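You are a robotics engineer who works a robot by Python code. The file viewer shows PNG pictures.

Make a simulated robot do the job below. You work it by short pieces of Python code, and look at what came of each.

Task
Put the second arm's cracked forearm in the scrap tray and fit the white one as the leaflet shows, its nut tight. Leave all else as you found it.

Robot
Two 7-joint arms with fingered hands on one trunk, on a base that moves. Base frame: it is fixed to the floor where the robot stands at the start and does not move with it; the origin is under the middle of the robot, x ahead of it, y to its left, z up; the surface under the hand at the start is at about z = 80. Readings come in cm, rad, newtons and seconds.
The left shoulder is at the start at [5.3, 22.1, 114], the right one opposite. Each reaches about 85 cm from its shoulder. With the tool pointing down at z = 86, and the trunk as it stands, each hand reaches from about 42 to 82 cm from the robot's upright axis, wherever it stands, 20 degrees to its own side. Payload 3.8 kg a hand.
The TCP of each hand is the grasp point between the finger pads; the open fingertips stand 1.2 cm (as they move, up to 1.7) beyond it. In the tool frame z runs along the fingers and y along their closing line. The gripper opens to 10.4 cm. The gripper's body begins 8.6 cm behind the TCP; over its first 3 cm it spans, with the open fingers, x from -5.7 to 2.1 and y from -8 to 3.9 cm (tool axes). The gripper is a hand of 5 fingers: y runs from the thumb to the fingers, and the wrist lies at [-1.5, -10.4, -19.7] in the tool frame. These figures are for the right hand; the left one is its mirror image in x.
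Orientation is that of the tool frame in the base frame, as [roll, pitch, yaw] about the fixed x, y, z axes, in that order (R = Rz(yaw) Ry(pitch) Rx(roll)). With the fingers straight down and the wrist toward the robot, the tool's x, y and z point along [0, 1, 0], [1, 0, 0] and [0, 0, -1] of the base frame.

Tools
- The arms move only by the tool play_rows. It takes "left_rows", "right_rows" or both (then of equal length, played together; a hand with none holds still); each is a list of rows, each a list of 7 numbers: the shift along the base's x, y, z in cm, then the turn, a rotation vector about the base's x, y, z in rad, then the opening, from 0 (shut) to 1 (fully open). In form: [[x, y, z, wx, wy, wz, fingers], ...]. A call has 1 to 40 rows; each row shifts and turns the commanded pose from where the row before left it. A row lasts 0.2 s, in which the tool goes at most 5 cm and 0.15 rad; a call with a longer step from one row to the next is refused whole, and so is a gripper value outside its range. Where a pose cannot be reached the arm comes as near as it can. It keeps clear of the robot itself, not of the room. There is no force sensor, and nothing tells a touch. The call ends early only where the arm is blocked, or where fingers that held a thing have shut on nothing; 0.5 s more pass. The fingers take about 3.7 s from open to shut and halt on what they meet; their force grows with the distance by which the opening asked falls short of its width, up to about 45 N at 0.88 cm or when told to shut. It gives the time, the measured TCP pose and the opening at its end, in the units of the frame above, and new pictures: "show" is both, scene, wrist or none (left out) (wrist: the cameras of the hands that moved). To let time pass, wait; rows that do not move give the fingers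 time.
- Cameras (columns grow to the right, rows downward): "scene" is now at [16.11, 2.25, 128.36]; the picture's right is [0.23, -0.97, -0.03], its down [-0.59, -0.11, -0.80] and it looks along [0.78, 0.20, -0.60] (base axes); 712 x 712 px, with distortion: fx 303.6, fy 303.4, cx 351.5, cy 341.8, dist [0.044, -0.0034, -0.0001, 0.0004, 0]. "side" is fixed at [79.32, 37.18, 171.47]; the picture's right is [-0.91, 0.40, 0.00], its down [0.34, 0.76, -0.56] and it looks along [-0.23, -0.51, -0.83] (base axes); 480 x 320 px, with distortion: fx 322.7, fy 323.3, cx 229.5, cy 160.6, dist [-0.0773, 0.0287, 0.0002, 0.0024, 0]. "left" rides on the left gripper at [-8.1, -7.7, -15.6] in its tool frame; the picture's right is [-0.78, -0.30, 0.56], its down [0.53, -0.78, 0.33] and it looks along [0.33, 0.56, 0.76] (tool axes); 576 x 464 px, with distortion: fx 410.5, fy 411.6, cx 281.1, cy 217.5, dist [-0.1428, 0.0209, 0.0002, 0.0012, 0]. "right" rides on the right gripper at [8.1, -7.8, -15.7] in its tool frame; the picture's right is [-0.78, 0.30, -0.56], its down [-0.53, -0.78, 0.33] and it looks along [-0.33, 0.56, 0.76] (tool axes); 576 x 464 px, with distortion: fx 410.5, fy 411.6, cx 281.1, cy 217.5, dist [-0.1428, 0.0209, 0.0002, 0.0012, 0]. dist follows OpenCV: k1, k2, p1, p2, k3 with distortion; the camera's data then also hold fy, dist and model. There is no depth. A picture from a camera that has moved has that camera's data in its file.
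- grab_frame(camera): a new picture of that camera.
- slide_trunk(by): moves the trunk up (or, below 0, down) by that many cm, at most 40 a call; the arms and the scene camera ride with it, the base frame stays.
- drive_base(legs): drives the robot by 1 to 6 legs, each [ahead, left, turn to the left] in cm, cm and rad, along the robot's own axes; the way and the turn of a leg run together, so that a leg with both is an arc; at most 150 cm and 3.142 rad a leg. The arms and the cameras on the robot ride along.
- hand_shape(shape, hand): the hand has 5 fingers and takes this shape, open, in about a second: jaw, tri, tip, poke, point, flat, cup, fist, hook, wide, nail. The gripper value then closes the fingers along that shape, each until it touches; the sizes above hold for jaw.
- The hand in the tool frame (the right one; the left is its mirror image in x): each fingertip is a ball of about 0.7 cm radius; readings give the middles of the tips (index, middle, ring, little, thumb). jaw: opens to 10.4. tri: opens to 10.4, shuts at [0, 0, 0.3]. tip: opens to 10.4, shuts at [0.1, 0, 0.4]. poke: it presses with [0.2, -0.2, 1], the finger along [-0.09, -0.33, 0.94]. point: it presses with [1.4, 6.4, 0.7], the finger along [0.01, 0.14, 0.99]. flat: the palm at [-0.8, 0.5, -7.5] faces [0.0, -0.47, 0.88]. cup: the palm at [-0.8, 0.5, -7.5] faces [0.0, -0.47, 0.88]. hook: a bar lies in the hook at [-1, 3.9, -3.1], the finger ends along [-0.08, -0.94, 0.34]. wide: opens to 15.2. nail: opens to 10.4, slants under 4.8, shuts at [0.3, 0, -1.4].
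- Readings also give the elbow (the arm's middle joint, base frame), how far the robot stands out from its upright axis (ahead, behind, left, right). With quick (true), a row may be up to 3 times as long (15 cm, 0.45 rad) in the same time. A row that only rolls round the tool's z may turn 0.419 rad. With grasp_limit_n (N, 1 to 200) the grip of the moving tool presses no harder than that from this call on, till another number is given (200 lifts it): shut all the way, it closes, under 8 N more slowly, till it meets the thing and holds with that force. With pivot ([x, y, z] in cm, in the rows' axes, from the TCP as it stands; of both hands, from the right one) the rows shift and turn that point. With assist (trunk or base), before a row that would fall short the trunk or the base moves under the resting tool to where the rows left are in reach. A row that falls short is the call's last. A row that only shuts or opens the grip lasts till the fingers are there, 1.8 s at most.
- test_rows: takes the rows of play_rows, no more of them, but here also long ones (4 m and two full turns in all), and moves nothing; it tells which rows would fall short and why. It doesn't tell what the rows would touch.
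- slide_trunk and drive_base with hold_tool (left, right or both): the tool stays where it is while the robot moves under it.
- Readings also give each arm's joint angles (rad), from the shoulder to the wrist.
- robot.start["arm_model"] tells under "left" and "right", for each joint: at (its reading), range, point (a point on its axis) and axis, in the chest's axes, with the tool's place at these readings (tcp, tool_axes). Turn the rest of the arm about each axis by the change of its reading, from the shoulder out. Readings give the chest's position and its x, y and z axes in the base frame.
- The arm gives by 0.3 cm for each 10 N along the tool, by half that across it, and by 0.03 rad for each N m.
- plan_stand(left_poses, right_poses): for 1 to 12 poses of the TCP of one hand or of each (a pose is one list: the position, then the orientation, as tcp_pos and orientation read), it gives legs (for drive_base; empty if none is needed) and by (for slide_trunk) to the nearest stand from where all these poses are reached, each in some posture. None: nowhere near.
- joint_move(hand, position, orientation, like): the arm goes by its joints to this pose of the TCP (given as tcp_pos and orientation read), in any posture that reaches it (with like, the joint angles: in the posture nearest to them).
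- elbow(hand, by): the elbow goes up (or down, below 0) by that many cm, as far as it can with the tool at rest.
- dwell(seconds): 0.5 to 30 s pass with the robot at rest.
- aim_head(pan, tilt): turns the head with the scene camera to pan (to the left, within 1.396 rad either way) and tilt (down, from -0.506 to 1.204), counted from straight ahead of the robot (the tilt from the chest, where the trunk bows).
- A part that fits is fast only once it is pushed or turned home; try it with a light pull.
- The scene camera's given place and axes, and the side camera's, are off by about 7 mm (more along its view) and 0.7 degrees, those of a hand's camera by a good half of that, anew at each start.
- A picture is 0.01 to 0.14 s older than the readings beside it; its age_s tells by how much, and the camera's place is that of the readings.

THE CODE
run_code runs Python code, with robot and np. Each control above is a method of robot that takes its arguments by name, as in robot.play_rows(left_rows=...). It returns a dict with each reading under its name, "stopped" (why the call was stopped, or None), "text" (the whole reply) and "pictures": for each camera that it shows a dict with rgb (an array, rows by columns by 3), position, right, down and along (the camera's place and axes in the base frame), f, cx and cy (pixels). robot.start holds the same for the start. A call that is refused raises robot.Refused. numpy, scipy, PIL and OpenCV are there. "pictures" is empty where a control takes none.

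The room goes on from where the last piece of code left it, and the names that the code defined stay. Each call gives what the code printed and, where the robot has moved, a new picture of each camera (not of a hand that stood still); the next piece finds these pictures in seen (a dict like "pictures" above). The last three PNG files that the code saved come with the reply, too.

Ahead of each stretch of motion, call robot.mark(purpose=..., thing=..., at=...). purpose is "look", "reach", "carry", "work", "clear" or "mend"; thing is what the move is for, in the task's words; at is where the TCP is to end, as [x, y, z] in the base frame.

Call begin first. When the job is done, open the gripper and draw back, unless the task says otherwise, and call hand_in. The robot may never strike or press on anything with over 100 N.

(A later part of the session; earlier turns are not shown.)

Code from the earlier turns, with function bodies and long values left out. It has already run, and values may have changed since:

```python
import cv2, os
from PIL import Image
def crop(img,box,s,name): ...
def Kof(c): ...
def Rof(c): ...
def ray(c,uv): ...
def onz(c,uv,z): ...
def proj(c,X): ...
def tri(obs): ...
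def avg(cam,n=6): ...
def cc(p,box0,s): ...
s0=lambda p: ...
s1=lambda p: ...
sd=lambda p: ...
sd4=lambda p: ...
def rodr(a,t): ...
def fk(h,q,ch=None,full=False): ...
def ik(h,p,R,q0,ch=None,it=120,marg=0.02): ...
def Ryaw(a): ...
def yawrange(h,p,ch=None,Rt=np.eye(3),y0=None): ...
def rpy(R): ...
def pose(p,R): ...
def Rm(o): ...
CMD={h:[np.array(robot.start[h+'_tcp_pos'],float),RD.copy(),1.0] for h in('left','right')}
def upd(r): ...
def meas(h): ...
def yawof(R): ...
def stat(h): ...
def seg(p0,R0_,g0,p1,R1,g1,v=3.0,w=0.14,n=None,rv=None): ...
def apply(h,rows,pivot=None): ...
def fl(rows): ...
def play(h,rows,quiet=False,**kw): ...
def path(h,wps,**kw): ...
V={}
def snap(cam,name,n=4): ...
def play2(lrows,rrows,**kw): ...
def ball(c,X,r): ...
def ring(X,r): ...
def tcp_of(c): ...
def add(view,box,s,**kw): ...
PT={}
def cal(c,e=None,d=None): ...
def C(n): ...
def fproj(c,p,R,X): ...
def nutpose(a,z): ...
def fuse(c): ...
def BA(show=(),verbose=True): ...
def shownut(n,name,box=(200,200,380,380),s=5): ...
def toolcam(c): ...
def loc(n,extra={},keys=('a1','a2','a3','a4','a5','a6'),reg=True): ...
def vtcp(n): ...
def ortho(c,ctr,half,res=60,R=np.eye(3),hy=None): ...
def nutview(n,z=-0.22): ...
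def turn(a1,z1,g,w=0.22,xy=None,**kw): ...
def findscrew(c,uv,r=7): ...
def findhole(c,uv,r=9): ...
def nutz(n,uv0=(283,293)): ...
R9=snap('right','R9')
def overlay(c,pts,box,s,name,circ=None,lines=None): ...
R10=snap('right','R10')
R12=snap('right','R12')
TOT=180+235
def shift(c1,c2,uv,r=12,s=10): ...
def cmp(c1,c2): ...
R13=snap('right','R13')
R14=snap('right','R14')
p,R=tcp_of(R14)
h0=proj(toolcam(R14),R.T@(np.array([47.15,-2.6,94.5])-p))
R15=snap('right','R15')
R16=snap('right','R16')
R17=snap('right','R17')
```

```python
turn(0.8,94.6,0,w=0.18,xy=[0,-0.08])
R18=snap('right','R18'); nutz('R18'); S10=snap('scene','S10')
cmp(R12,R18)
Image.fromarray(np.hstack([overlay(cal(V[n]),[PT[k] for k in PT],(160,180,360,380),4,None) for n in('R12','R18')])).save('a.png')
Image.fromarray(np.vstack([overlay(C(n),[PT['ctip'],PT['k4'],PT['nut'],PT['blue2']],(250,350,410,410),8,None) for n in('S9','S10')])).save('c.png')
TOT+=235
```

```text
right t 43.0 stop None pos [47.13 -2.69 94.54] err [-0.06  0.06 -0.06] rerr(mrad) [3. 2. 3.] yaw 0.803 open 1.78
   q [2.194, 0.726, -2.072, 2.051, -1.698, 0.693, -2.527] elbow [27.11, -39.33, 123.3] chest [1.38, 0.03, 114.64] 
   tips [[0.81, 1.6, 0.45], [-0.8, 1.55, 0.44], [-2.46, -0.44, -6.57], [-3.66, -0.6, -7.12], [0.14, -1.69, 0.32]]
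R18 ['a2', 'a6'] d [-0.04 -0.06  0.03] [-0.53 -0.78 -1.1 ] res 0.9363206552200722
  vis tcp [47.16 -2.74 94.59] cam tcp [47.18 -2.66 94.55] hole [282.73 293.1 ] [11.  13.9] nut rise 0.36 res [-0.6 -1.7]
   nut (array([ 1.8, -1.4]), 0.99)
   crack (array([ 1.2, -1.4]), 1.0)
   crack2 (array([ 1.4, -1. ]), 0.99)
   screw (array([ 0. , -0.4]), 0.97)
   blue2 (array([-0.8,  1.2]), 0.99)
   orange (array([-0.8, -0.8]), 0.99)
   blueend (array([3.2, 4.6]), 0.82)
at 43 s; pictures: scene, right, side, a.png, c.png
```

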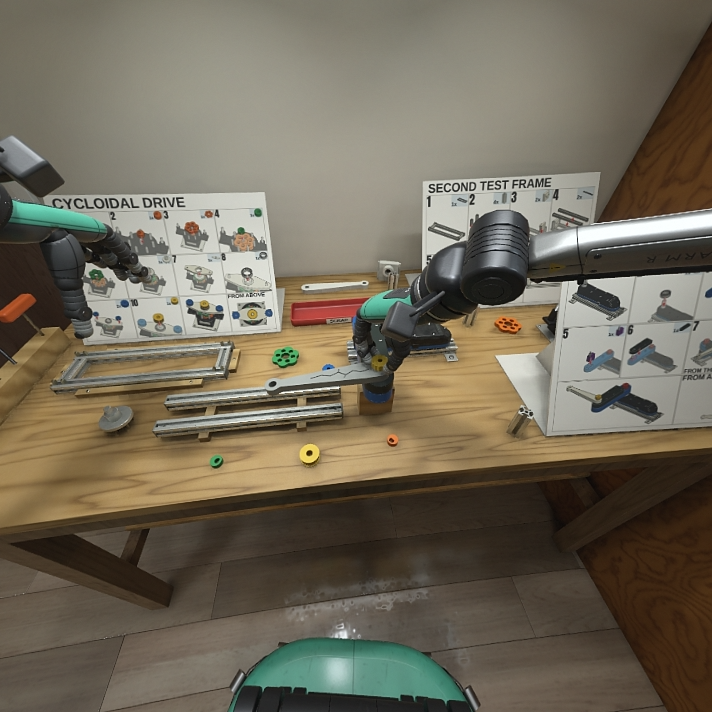

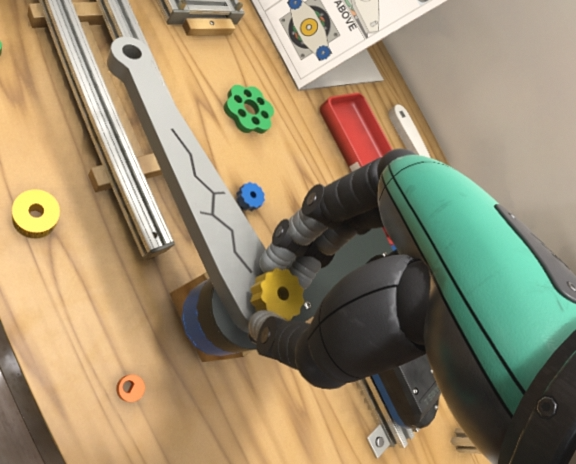

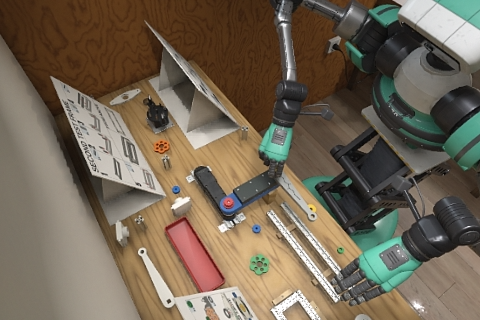

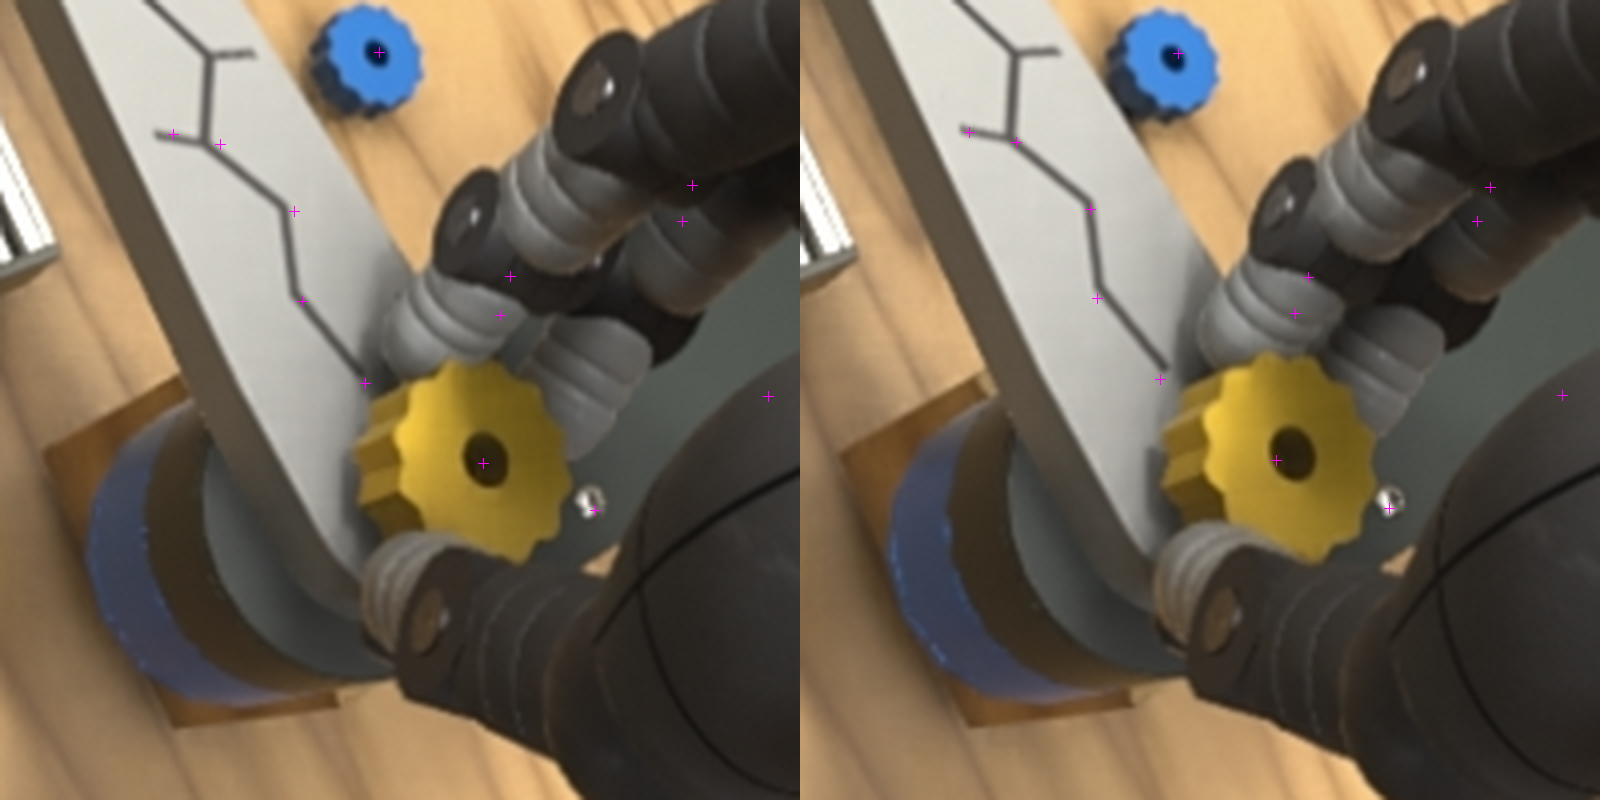

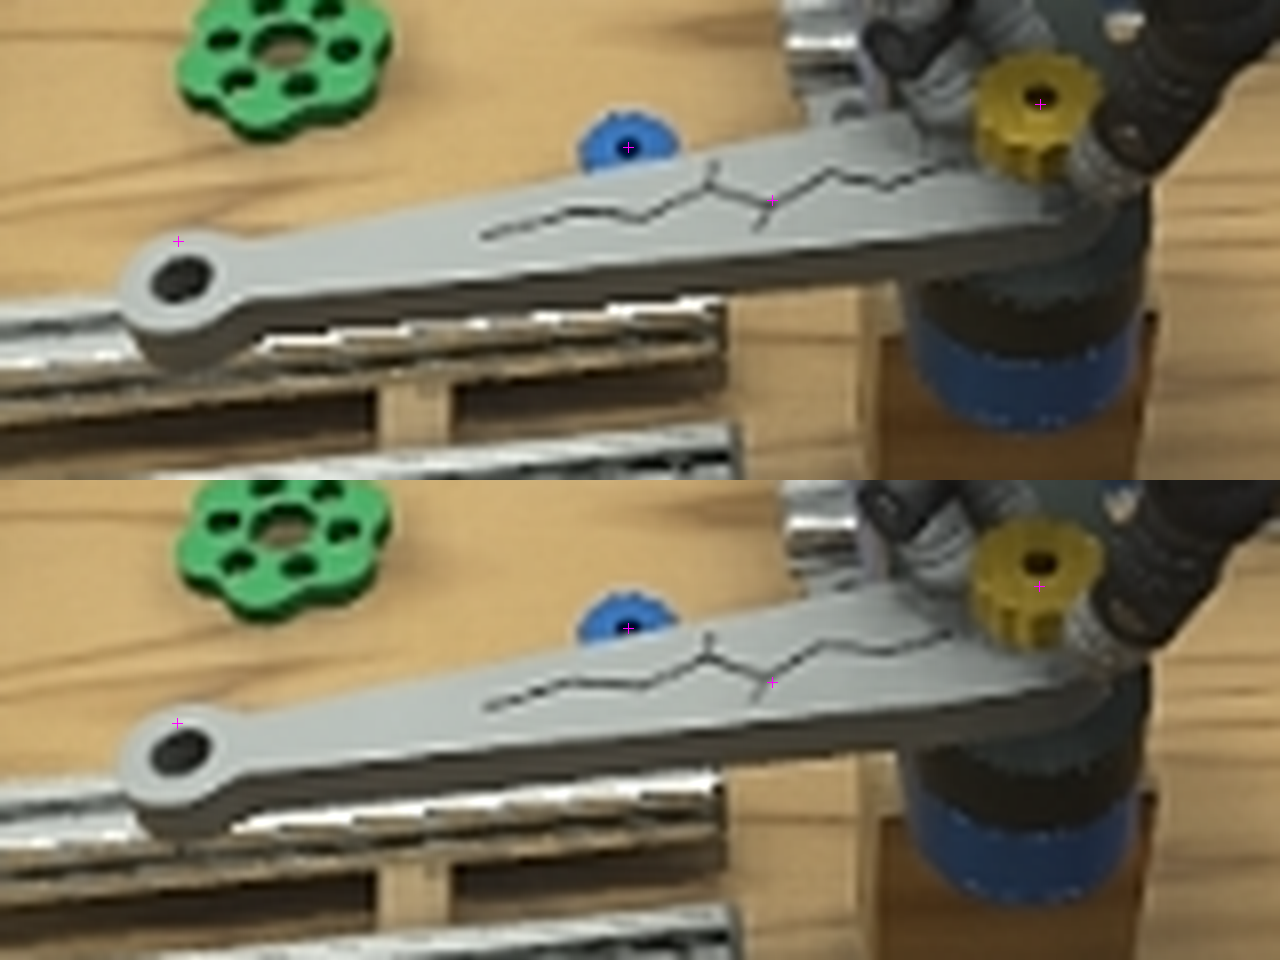

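```python
K=[18]
def stroke(zs,ze,g=15):
    play('right',[[0]*6+[0.33]],quiet=True)
    turn(-3.3,zs,0.33,w=0.35,xy=[0.05,-0.1],quiet=True)
    K[0]+=1; a='R%d'%K[0]; snap('right',a,2); fuse(V[a]); print(a,'open at',tcp_of(V[a])[0],findhole(V[a],(283,294)))
    play('right',[[0]*6+[0.0]],quiet=True,grasp_limit_n=g)
    turn(0.8,ze,0,w=0.24,xy=[0,-0.08])
    K[0]+=1; b='R%d'%K[0]; snap('right',b); nutz(b); cmp(R18,V[b])
    Image.fromarray(np.hstack([overlay(cal(V[n]),[PT[k] for k in PT],(160,180,360,380),3.5,None) for n in(a,b)])).save('a.png')
stroke(94.25,94.6); TOT+=235
```

```text
R19 open at [47.11 -2.46 94.3 ] (array([278.4 , 293.55]), array([13.1, 16.3]))
right t 53.3 stop None pos [47.13 -2.47 94.72] err [-0.06  0.28  0.12] rerr(mrad) [1. 0. 1.] yaw 0.801 open 1.64
   q [2.203, 0.721, -2.077, 2.053, -1.698, 0.688, -2.52] elbow [26.91, -39.59, 123.87] chest [1.35, -0.06, 114.54] 
   tips [[0.94, 1.52, 0.34], [-0.94, 1.51, 0.5], [-2.58, -0.51, -6.6], [-3.71, -0.5, -7.14], [-0.11, -1.66, 0.31]]
R20 ['a6'] d [ 0.01 -0.21  0.01] [-1.41 -0.2  -1.07] res 0.19616626024691186
  vis tcp [47.15 -2.72 94.69] cam tcp [47.14 -2.47 94.68] hole [281.14 292.64] [11.1 13.8] nut rise 0.34 res [-0.12 -0.36]
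   nut (array([-1.6, -0.4]), 1.0)
   crack (array([-1.2,  0.2]), 1.0)
   crack2 (array([-1. ,  0.4]), 0.99)
   screw (array([-1.4,  0.8]), 0.97)
   blue2 (array([-0.2,  1.4]), 1.0)
   orange (array([0.4, 2. ]), 0.99)
   blueend (array([-0.8,  0.8]), 0.92)
at 53 s; pictures: scene, side, a.png
```

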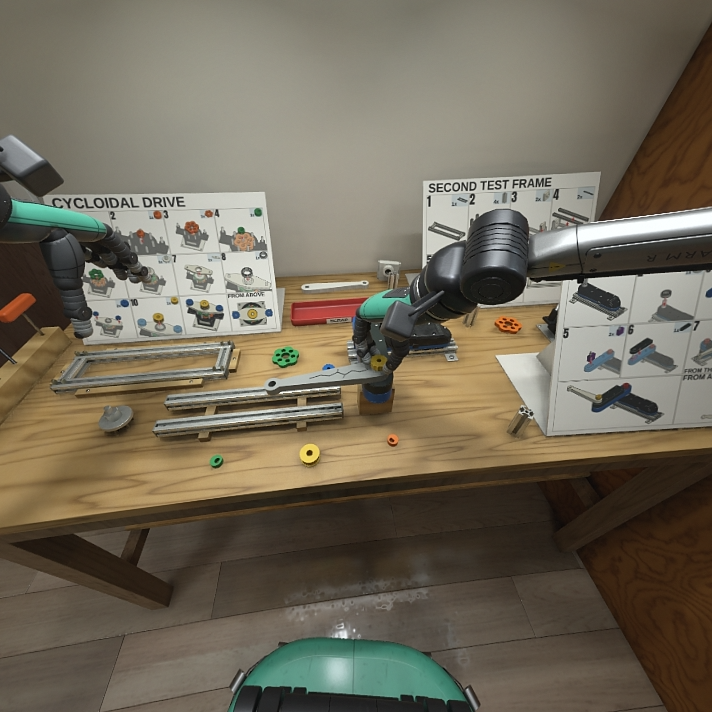

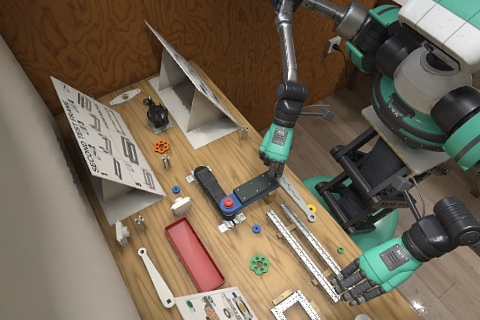

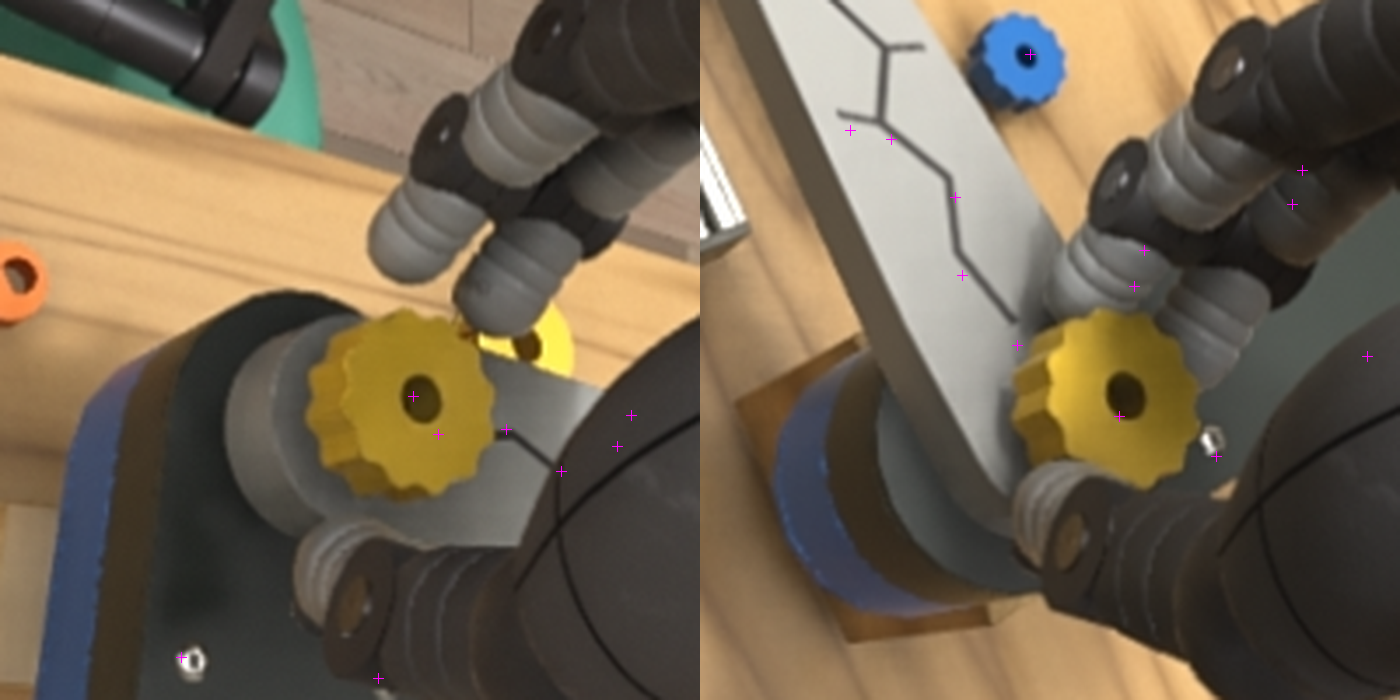

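```python
for n in('R14','R19'):
    print(n)
    for nm,uv,r in(('nut',(281,294),9),('screw',(215,368),8),('end',(238,285),14),('coverend',(240,264),10),('crack',(308,304),6),('orange',(160,258),14)): print('  ',nm,shift(R10,V[n],uv,r))
def phase(n,z=-0.2):
    tc=toolcam(V[n]); uv=np.array([281.,294])
    for _ in range(3): uv,a=findhole(V[n],uv)
    X=onz(tc,uv,z); im=V[n]['rgb'].astype(np.float32); y=(im[...,0]-im[...,2])/(im[...,0]+im[...,2]+10)
    A=np.radians(np.arange(-30,150,1.0)); acc=0
    for rad in(1.15,1.2,1.25):
        P_=X+rad*np.c_[-np.cos(A),np.sin(A),0*A]; q=proj(tc,P_).astype(np.float32)
        s=cv2.remap(y,q[None,:,0],q[None,:,1],cv2.INTER_LINEAR)[0]; acc+=((s-s.mean())*np.exp(12j*A)).sum()
    ph=np.degrees(np.angle(acc))/12%30; yw=np.degrees(yawof(tcp_of(V[n])[1]))
    print(n,'hole',uv,a,'phase %.1f yaw %.1f world %.1f amp %.1f'%(ph,yw,(ph+yw)%30,abs(acc)))
    return ph
for i in range(4,21): phase('R%d'%i)
def enh(im,g=1.8): return np.clip(255*(im/255.)**(1/g),0,255).astype(np.uint8)
Image.fromarray(enh(np.hstack([overlay(cal(V[n]),[],(200,250,320,380),5,None) for n in('R10','R14','R19')]))).save('a.png')
Image.fromarray(enh(np.hstack([overlay(cal(V[n]),[],(180,240,320,370),4.5,None) for n in('R12','R18','R20')]))).save('b.png')
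S11=snap('scene','S11',8)
Image.fromarray(enh(np.hstack([overlay(C(n),[],(355,345,405,410),9,None) for n in('S4','S8','S10','S11')]),1.4)).save('c.png')
```

```text
R14
   nut (array([3.6, 0.8]), 0.99)
   screw (array([4.2, 0.8]), 0.97)
   end (array([3.8, 0.6]), 0.97)
   coverend (array([3.4, 1.8]), 1.0)
   crack (array([2.2, 1.6]), 0.98)
   orange (array([3.4, 1.2]), 0.99)
R19
   nut (array([-0.8, -0.2]), 0.99)
   screw (array([-0.4,  1.2]), 0.97)
   end (array([-1. ,  0.4]), 0.96)
   coverend (array([-1.,  1.]), 1.0)
   crack (array([-1. ,  0.6]), 0.98)
   orange (array([1. , 1.8]), 0.99)
R4 hole [282.66 293.23] [11.2 14.1] phase 9.5 yaw -120.3 world 9.2 amp 13.7
R5 hole [282.53 293.54] [11.4 14.2] phase 9.2 yaw -90.4 world 8.8 amp 19.4
R6 hole [282.93 293.28] [11.3 14.1] phase 14.2 yaw -15.2 world 29.0 amp 19.9
R7 hole [283.38 292.44] [10.9 14.2] phase 3.4 yaw 59.8 world 3.2 amp 20.3
R8 hole [278.96 293.87] [10.8 13.9] phase 6.1 yaw 59.7 world 5.7 amp 21.1
R9 hole [281.08 297.45] [11.1 14.1] phase 16.4 yaw -129.0 world 7.3 amp 17.0
R10 hole [280.71 293.9 ] [11.1 14. ] phase 15.6 yaw 170.8 world 6.4 amp 21.2
R11 hole [280.96 294.64] [11.1 14. ] phase 13.4 yaw 171.0 world 4.4 amp 20.3
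R12 hole [280.99 294.54] [11.  14.2] phase 15.0 yaw 45.8 world 0.8 amp 22.8
R13 hole [280.55 295.15] [11.3 13.8] phase 15.0 yaw 45.8 world 0.8 amp 21.2
R14 hole [284.12 294.63] [11.  13.9] phase 8.6 yaw 171.0 world 29.7 amp 17.1
R15 hole [283.12 292.93] [11.1 13.9] phase 8.7 yaw 171.0 world 29.8 amp 22.8
R16 hole [282.74 292.66] [11.3 14. ] phase 8.9 yaw -15.4 world 23.5 amp 21.5
R17 hole [282.29 292.55] [11.2 14.1] phase 9.1 yaw -15.6 world 23.5 amp 22.3
R18 hole [282.74 293.04] [11. 14.] phase 8.1 yaw 46.0 world 24.1 amp 20.8
R19 hole [279.96 293.61] [11.2 14.2] phase 3.6 yaw 170.7 world 24.3 amp 17.2
R20 hole [281.14 292.7 ] [11.1 13.9] phase 5.9 yaw 45.9 world 21.9 amp 21.1
at 53 s; pictures: a.png, b.png, c.png
```

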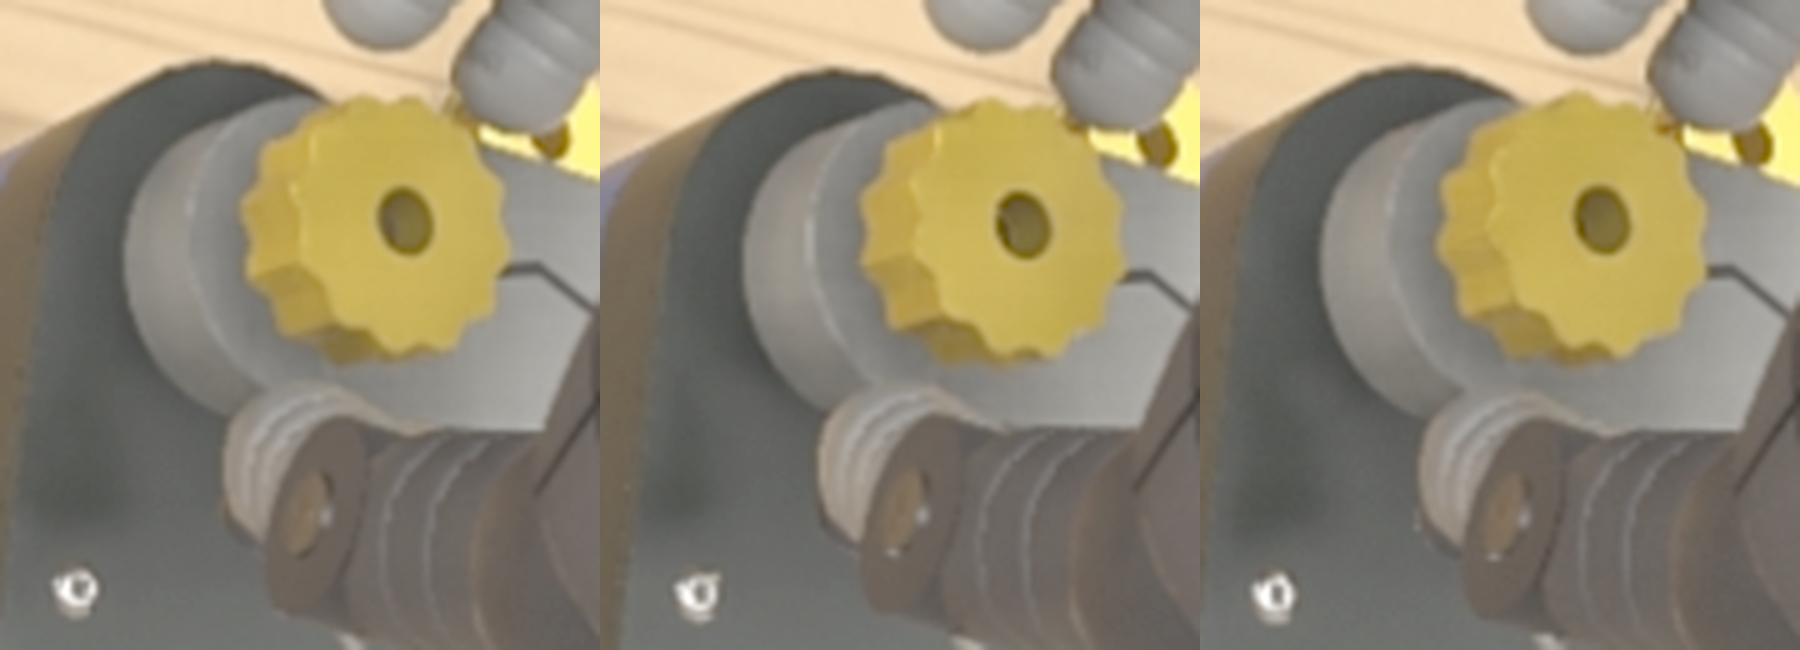

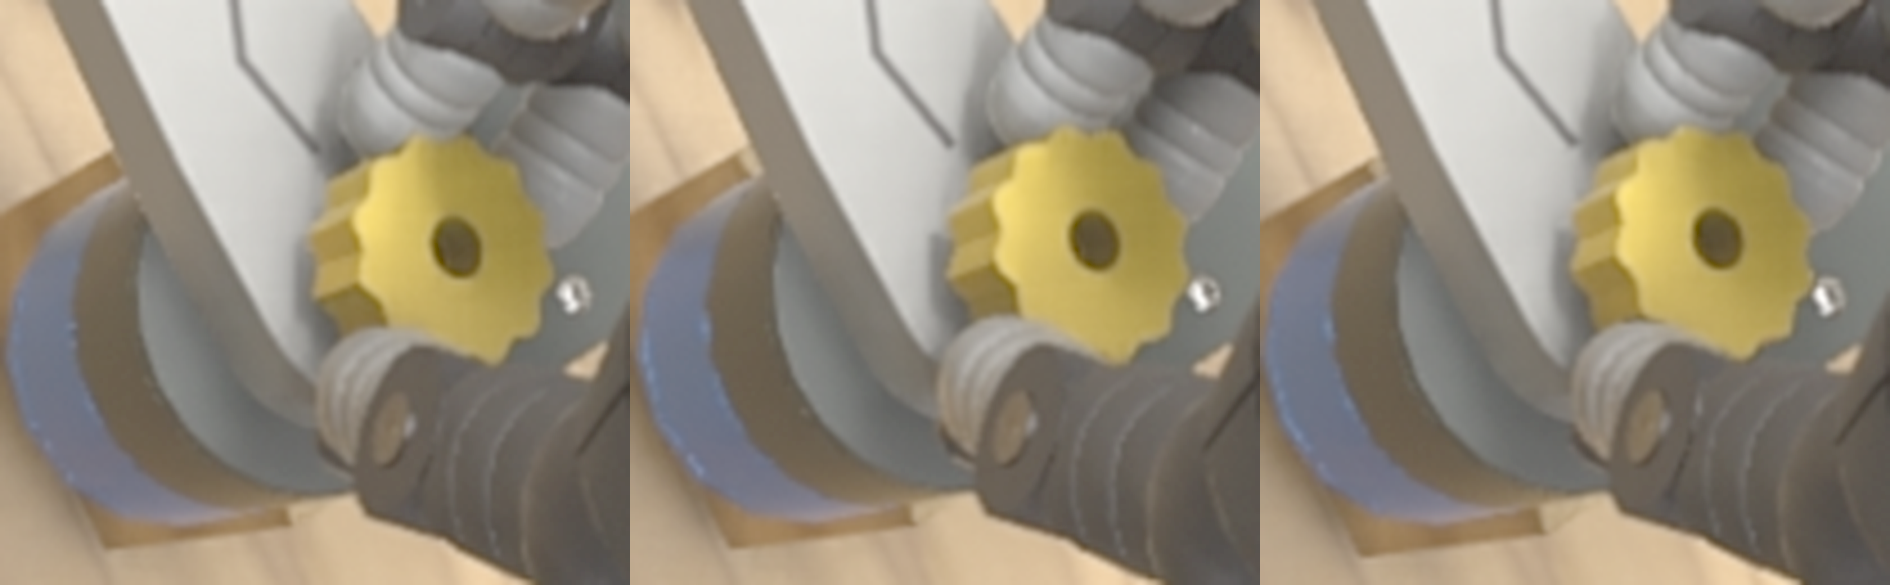

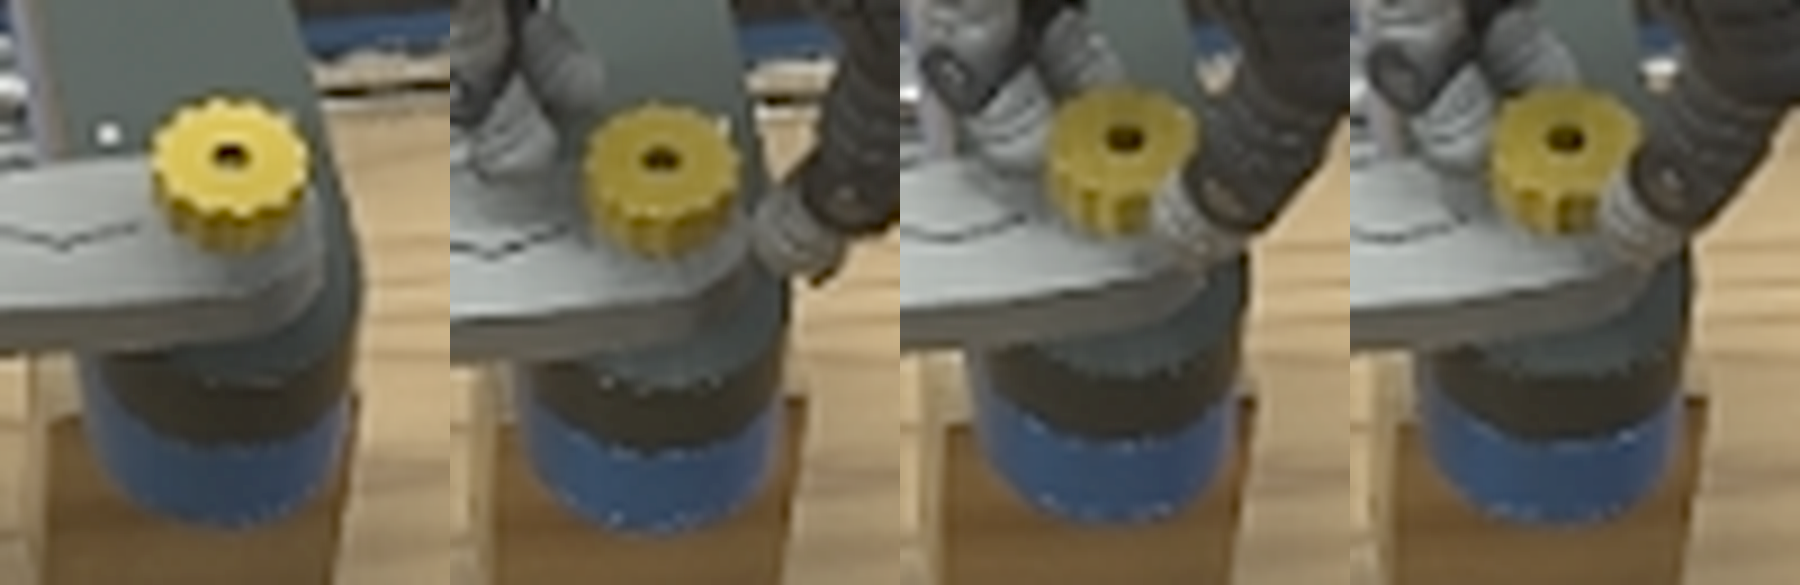

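```python
play('right',[[0]*6+[0.33]],quiet=True)
R21=snap('right','R21'); S12=snap('scene','S12',8); fuse(R21)
cmp(R20,R21)
turn(-2.25,94.4,0.33,w=0.35,xy=[0.03,0])
R22=snap('right','R22'); nutz('R22',(281,296)); nutz('R9',(281,297)); phase('R21'); phase('R22'); K[0]=22
for nm,uv,r in(('nut',(281,297),9),('screw6',(184,298),8),('screw5',(206,359),8),('end',(238,290),14),('coverend',(248,266),10)): print('  ',nm,shift(R9,R22,uv,r))
Image.fromarray(enh(np.hstack([overlay(C(n),[PT[k] for k in ('nut','a5','a6')],(170,240,320,380),5,None) for n in('R9','R22')]))).save('a.png')
Image.fromarray(enh(np.hstack([overlay(cal(V[n]),[PT[k] for k in ('nut','a5','a6','k1')],(180,240,320,370),5,None) for n in('R8','R21')]))).save('b.png')
Image.fromarray(enh(np.hstack([overlay(C(n),[],(355,345,405,410),10,None) for n in('S4','S8','S12')]),1.4)).save('c.png')
```

```text
Traceback (most recent call last):
  File "code30", line 4, in <module>
    cmp(R20,R21)
        ^^^
NameError: name 'R20' is not defined
at 55 s; pictures: scene, right, side
```

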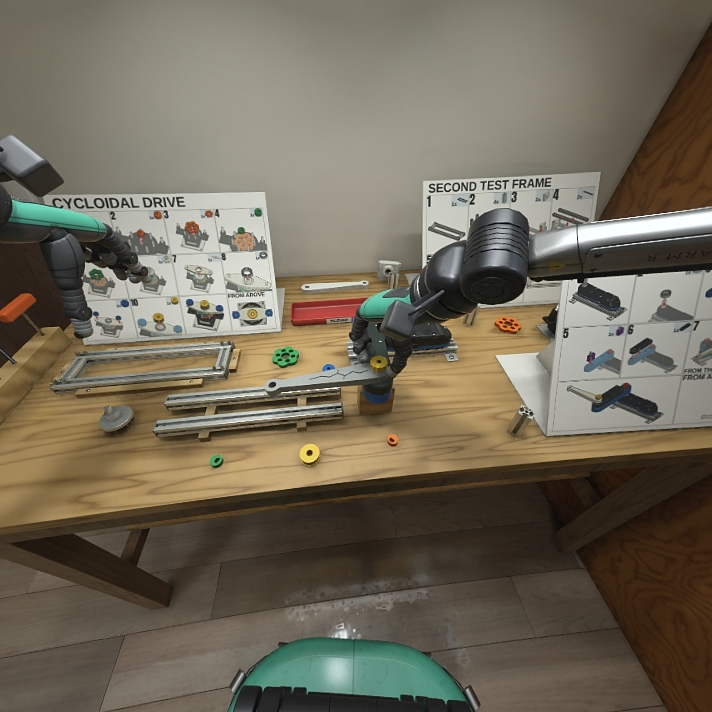

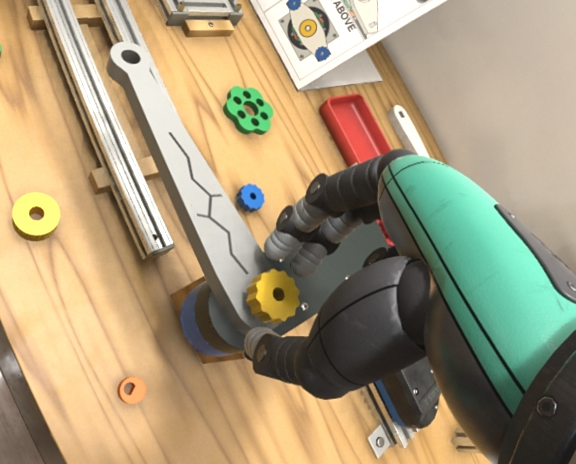

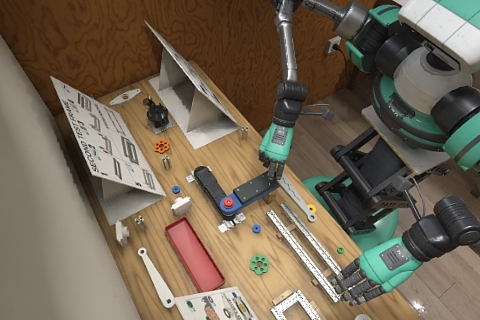

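```python
R20=V['R20']; cmp(R20,R21); phase('R21')
Image.fromarray(enh(np.hstack([overlay(cal(V[n]),[PT[k] for k in ('nut','a5','a6','k1')],(180,240,320,370),4.3,None) for n in('R8','R20','R21')]))).save('b.png')
Image.fromarray(enh(np.hstack([overlay(C(n),[],(355,345,405,410),9,None) for n in('S4','S8','S11','S12')]),1.4)).save('c.png')
for n in('S8','S9','S10','S11','S12'):
    print(n,[(nm,shift(V['S4'],V[n],uv,r,6)[0]) for nm,uv,r in(('hole',(380,362),3),('k2',(362,371),5),('k4',(344,374),6),('tip',(273,380),7),('blueend',(378,400),6),('orange',(393,440),7))])
```

```text
nut (array([-3. ,  1.2]), 0.99)
   crack (array([-2.4,  1.6]), 1.0)
   crack2 (array([-2.2,  2. ]), 1.0)
   screw (array([-1.8,  0.6]), 0.97)
   blue2 (array([-0.2,  0. ]), 1.0)
   orange (array([0.8, 0. ]), 1.0)
   blueend (array([-1.6, -0.8]), 0.85)
R21 hole [278.15 293.81] [11.2 13.9] phase 5.5 yaw 45.8 world 21.3 amp 22.9
S8 [('hole', array([-2.2,  0.4])), ('k2', array([ 1.8, -6. ])), ('k4', array([-2.2,  1.4])), ('tip', array([-1.8,  3. ])), ('blueend', array([2. , 2.2])), ('orange', array([-0.4,  0.4]))]
S9 [('hole', array([-0.6, -0.2])), ('k2', array([-1.6,  1. ])), ('k4', array([-1. ,  1.6])), ('tip', array([-0.4,  4.4])), ('blueend', array([3.6, 1. ])), ('orange', array([-0.4,  0.4]))]
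S10 [('hole', array([-0.6, -2. ])), ('k2', array([-2.8, -0.4])), ('k4', array([-1.4,  0.4])), ('tip', array([-0.6,  3.6])), ('blueend', array([-2.4,  2. ])), ('orange', array([-0.6,  0.4]))]
S11 [('hole', array([-1.6, -1.8])), ('k2', array([-3.6, -0.4])), ('k4', array([-2.2,  0.6])), ('tip', array([-1. ,  3.4])), ('blueend', array([1.2, 1.4])), ('orange', array([-0.4,  0.4]))]
S12 [('hole', array([-1.6, -0.8])), ('k2', array([-2.8,  0.8])), ('k4', array([-2. ,  1.6])), ('tip', array([-0.8,  4.2])), ('blueend', array([3.2, 1. ])), ('orange', array([-0.4,  0.2]))]
at 55 s; pictures: b.png, c.png
```

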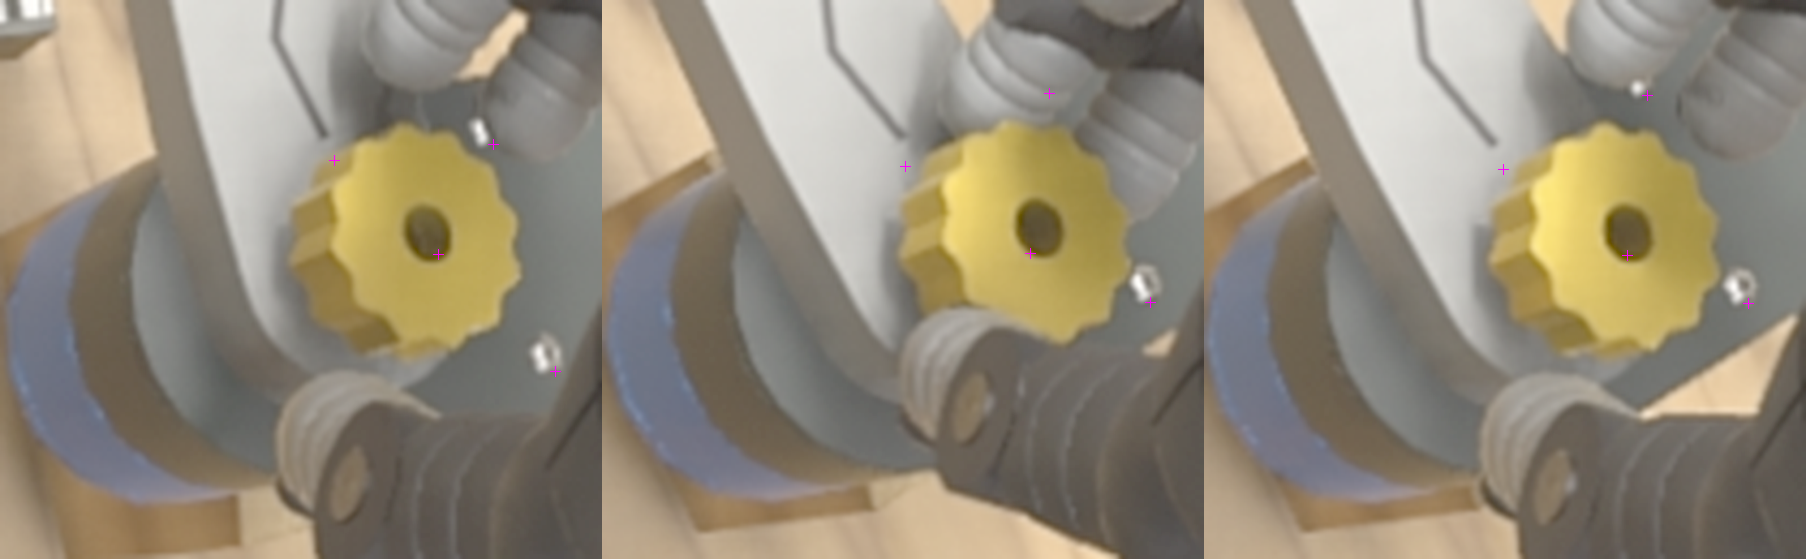

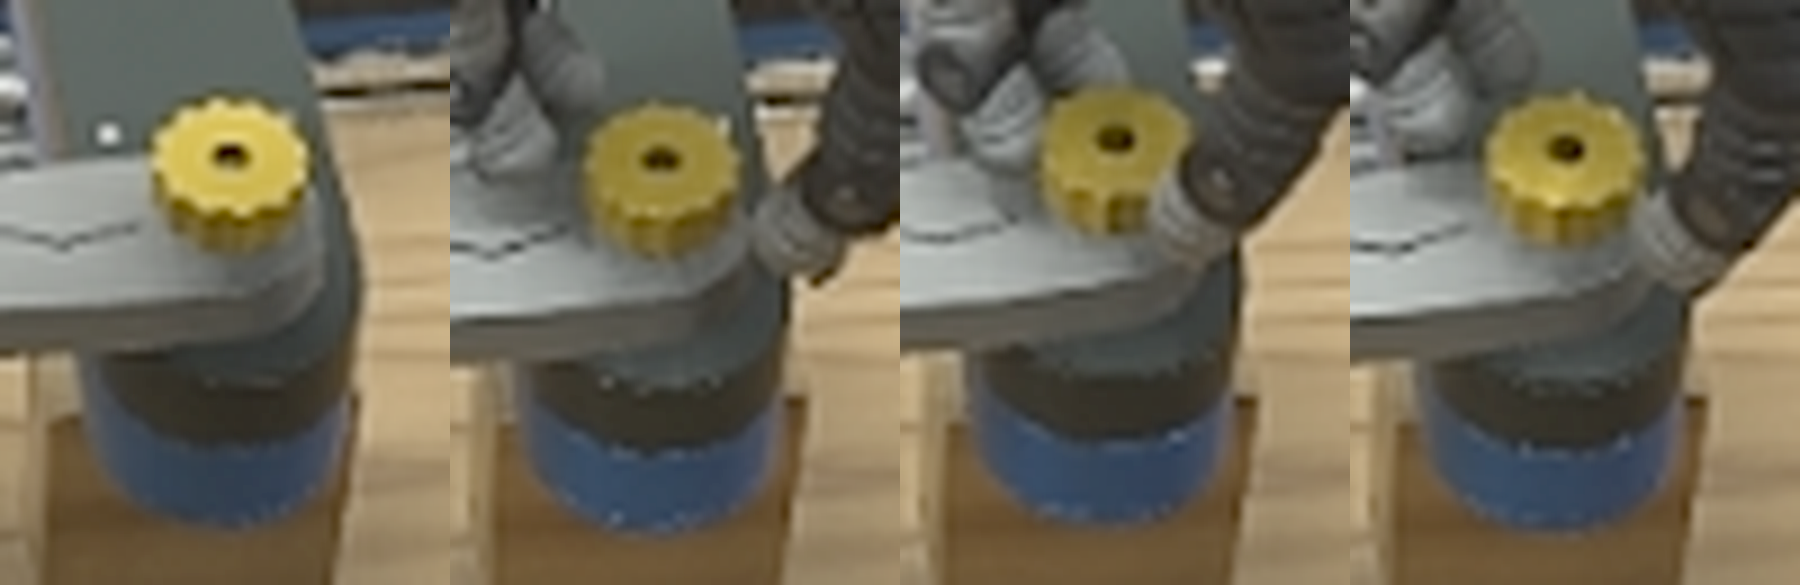

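```python
K[0]=21
def gap(c):
    d=np.array([0.85,-0.52]); n=shift(R20,c,(281,293),9)[0]; k=shift(R20,c,(230,245),10,14)[0]; s=shift(R20,c,(306,306),4,8)[0]; o=shift(R20,c,(132,390),14)[0]
    print('  nut',n,'crack',k,'screw',s,'orange',o,'gap vs forearm %.2f, vs cover %.2f'%((n-k)@d/13.9,(n-s)@d/13.9))
    return (n-k)@d/13.9
def stroke(zs,ze,g=15,a0=-3.55):
    global TOT
    if CMD['right'][2]<0.3: play('right',[[0]*6+[0.33]],quiet=True)
    turn(a0,zs,0.33,w=0.4,xy=[0.05,-0.2],quiet=True)
    K[0]+=1; a='R%d'%K[0]; snap('right',a,2); fuse(V[a]); print(a,'open at',tcp_of(V[a])[0]); phase(a)
    play('right',[[0]*6+[0.0]],quiet=True,grasp_limit_n=g)
    turn(0.8,ze,0,w=0.28,xy=[0,-0.15]); TOT+=np.degrees(0.8-a0)
    K[0]+=1; b='R%d'%K[0]; snap('right',b); fuse(V[b]); phase(b); print('turns %.2f'%(TOT/360)); gp=gap(V[b])
    Image.fromarray(enh(np.hstack([overlay(cal(V[n]),[PT[k] for k in PT],(160,180,360,380),3.5,None) for n in(a,b)]),1.4)).save('a.png')
    return gp
print(robot.test_rows(right_rows=fl([[0,0,0,0,0,-0.395,0.33]]*11+[[0,0,0,0,0,0.272,0.33]]*16))['text'])
stroke(94.35,94.75)
```

```text
every row is in reach
right fingertips at the last pose, as now bent (base frame): [[48.1, -0.3, 94.2], [49.4, -1.5, 94.2], [48.4, -4.9, 100.4], [49.2, -5.7, 100.9], [45.4, -4.4, 94.3]]
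R22 open at [47.09 -2.75 94.28]
R22 hole [288.32 294.45] [10.8 14.1] phase 15.8 yaw 156.3 world 22.1 amp 23.2
right t 64.3 stop None pos [47.01 -2.73 94.65] err [-0.18  0.09 -0.1 ] rerr(mrad) [-3.  3. -3.] yaw 0.797 open 1.7
   q [2.199, 0.726, -2.075, 2.056, -1.703, 0.696, -2.517] elbow [26.95, -39.65, 123.78] chest [1.3, -0.08, 114.58] 
   tips [[0.92, 1.11, 0.36], [-0.83, 1.71, 0.41], [-2.5, -0.35, -6.54], [-3.63, -0.46, -7.0], [-0.13, -1.74, 0.2]]
R23 hole [290.15 297.52] [10.9 14. ] phase 10.4 yaw 45.7 world 26.1 amp 24.1
turns 3.15
  nut [8.8 4.8] crack [5.2 5.2] screw [5.6 3.2] orange [ 1.4 -4.8] gap vs forearm 0.24, vs cover 0.14
at 64 s; pictures: scene, right, side, a.png
```

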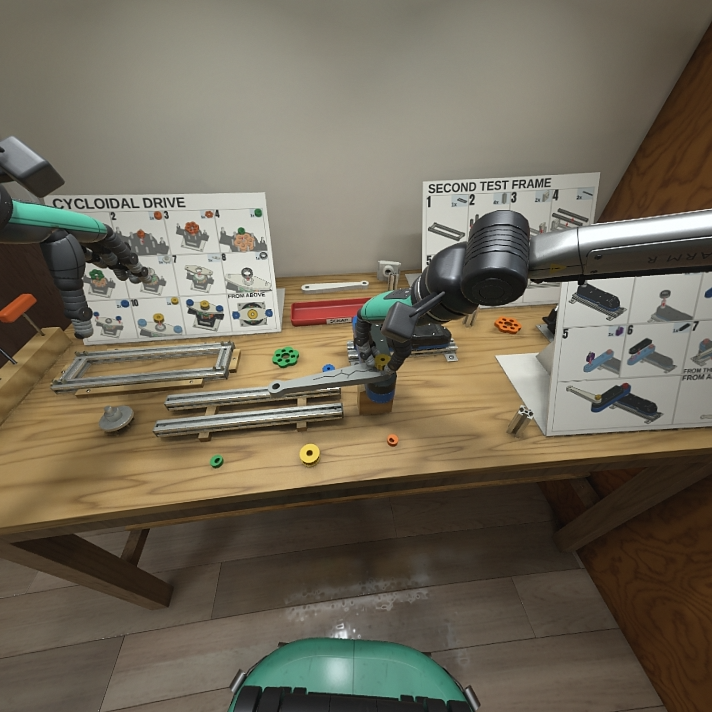

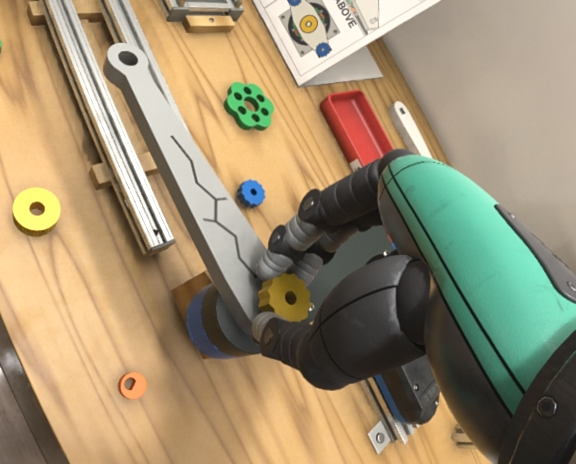

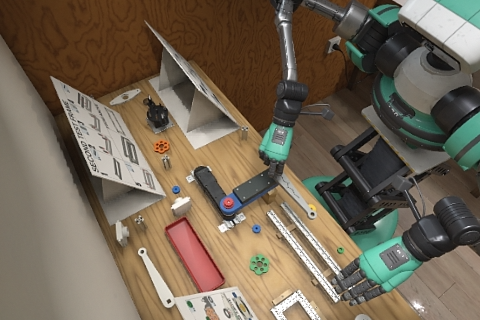

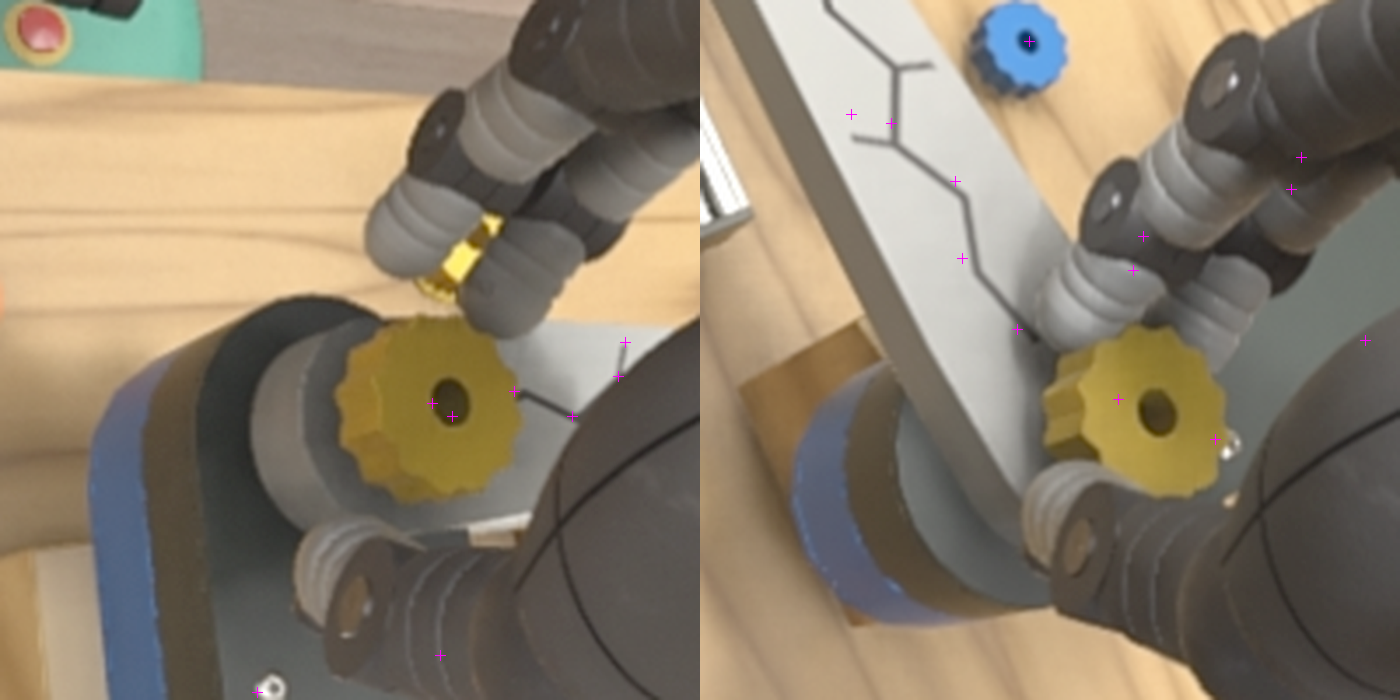

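```python
R23=V['R23']
play('right',[[-0.04,0.1,0.12,0,0,0,0]]*3)
R24=snap('right','R24'); K[0]=24; fuse(R24); phase('R24'); gap(R24); S13=snap('scene','S13',6)
Image.fromarray(enh(np.hstack([overlay(cal(V[n]),[PT[k] for k in PT],(160,180,360,380),3.5,None) for n in('R23','R24')]),1.4)).save('a.png')
Image.fromarray(enh(np.hstack([overlay(C(n),[],(355,345,405,410),9,None) for n in('S4','S11','S12','S13')]),1.4)).save('c.png')
```

```text
right t 65.5 stop None pos [46.98 -2.39 94.93] err [-0.09  0.13 -0.18] rerr(mrad) [ 0.  5. -6.] yaw 0.794 open 1.7
   q [2.201, 0.717, -2.068, 2.056, -1.7, 0.702, -2.505] elbow [27.06, -39.74, 123.8] chest [1.36, -0.07, 114.58] 
   tips [[0.92, 1.11, 0.36], [-0.83, 1.71, 0.41], [-2.5, -0.35, -6.54], [-3.63, -0.46, -7.0], [0.01, -1.63, 0.21]]
R24 hole [290.3  297.77] [10.9 13.9] phase 9.2 yaw 45.5 world 24.8 amp 24.8
  nut [9. 5.] crack [6.6 5.2] screw [5.  3.8] orange [3.4 0.2] gap vs forearm 0.15, vs cover 0.20
at 65 s; pictures: scene, right, side, a.png, c.png
```

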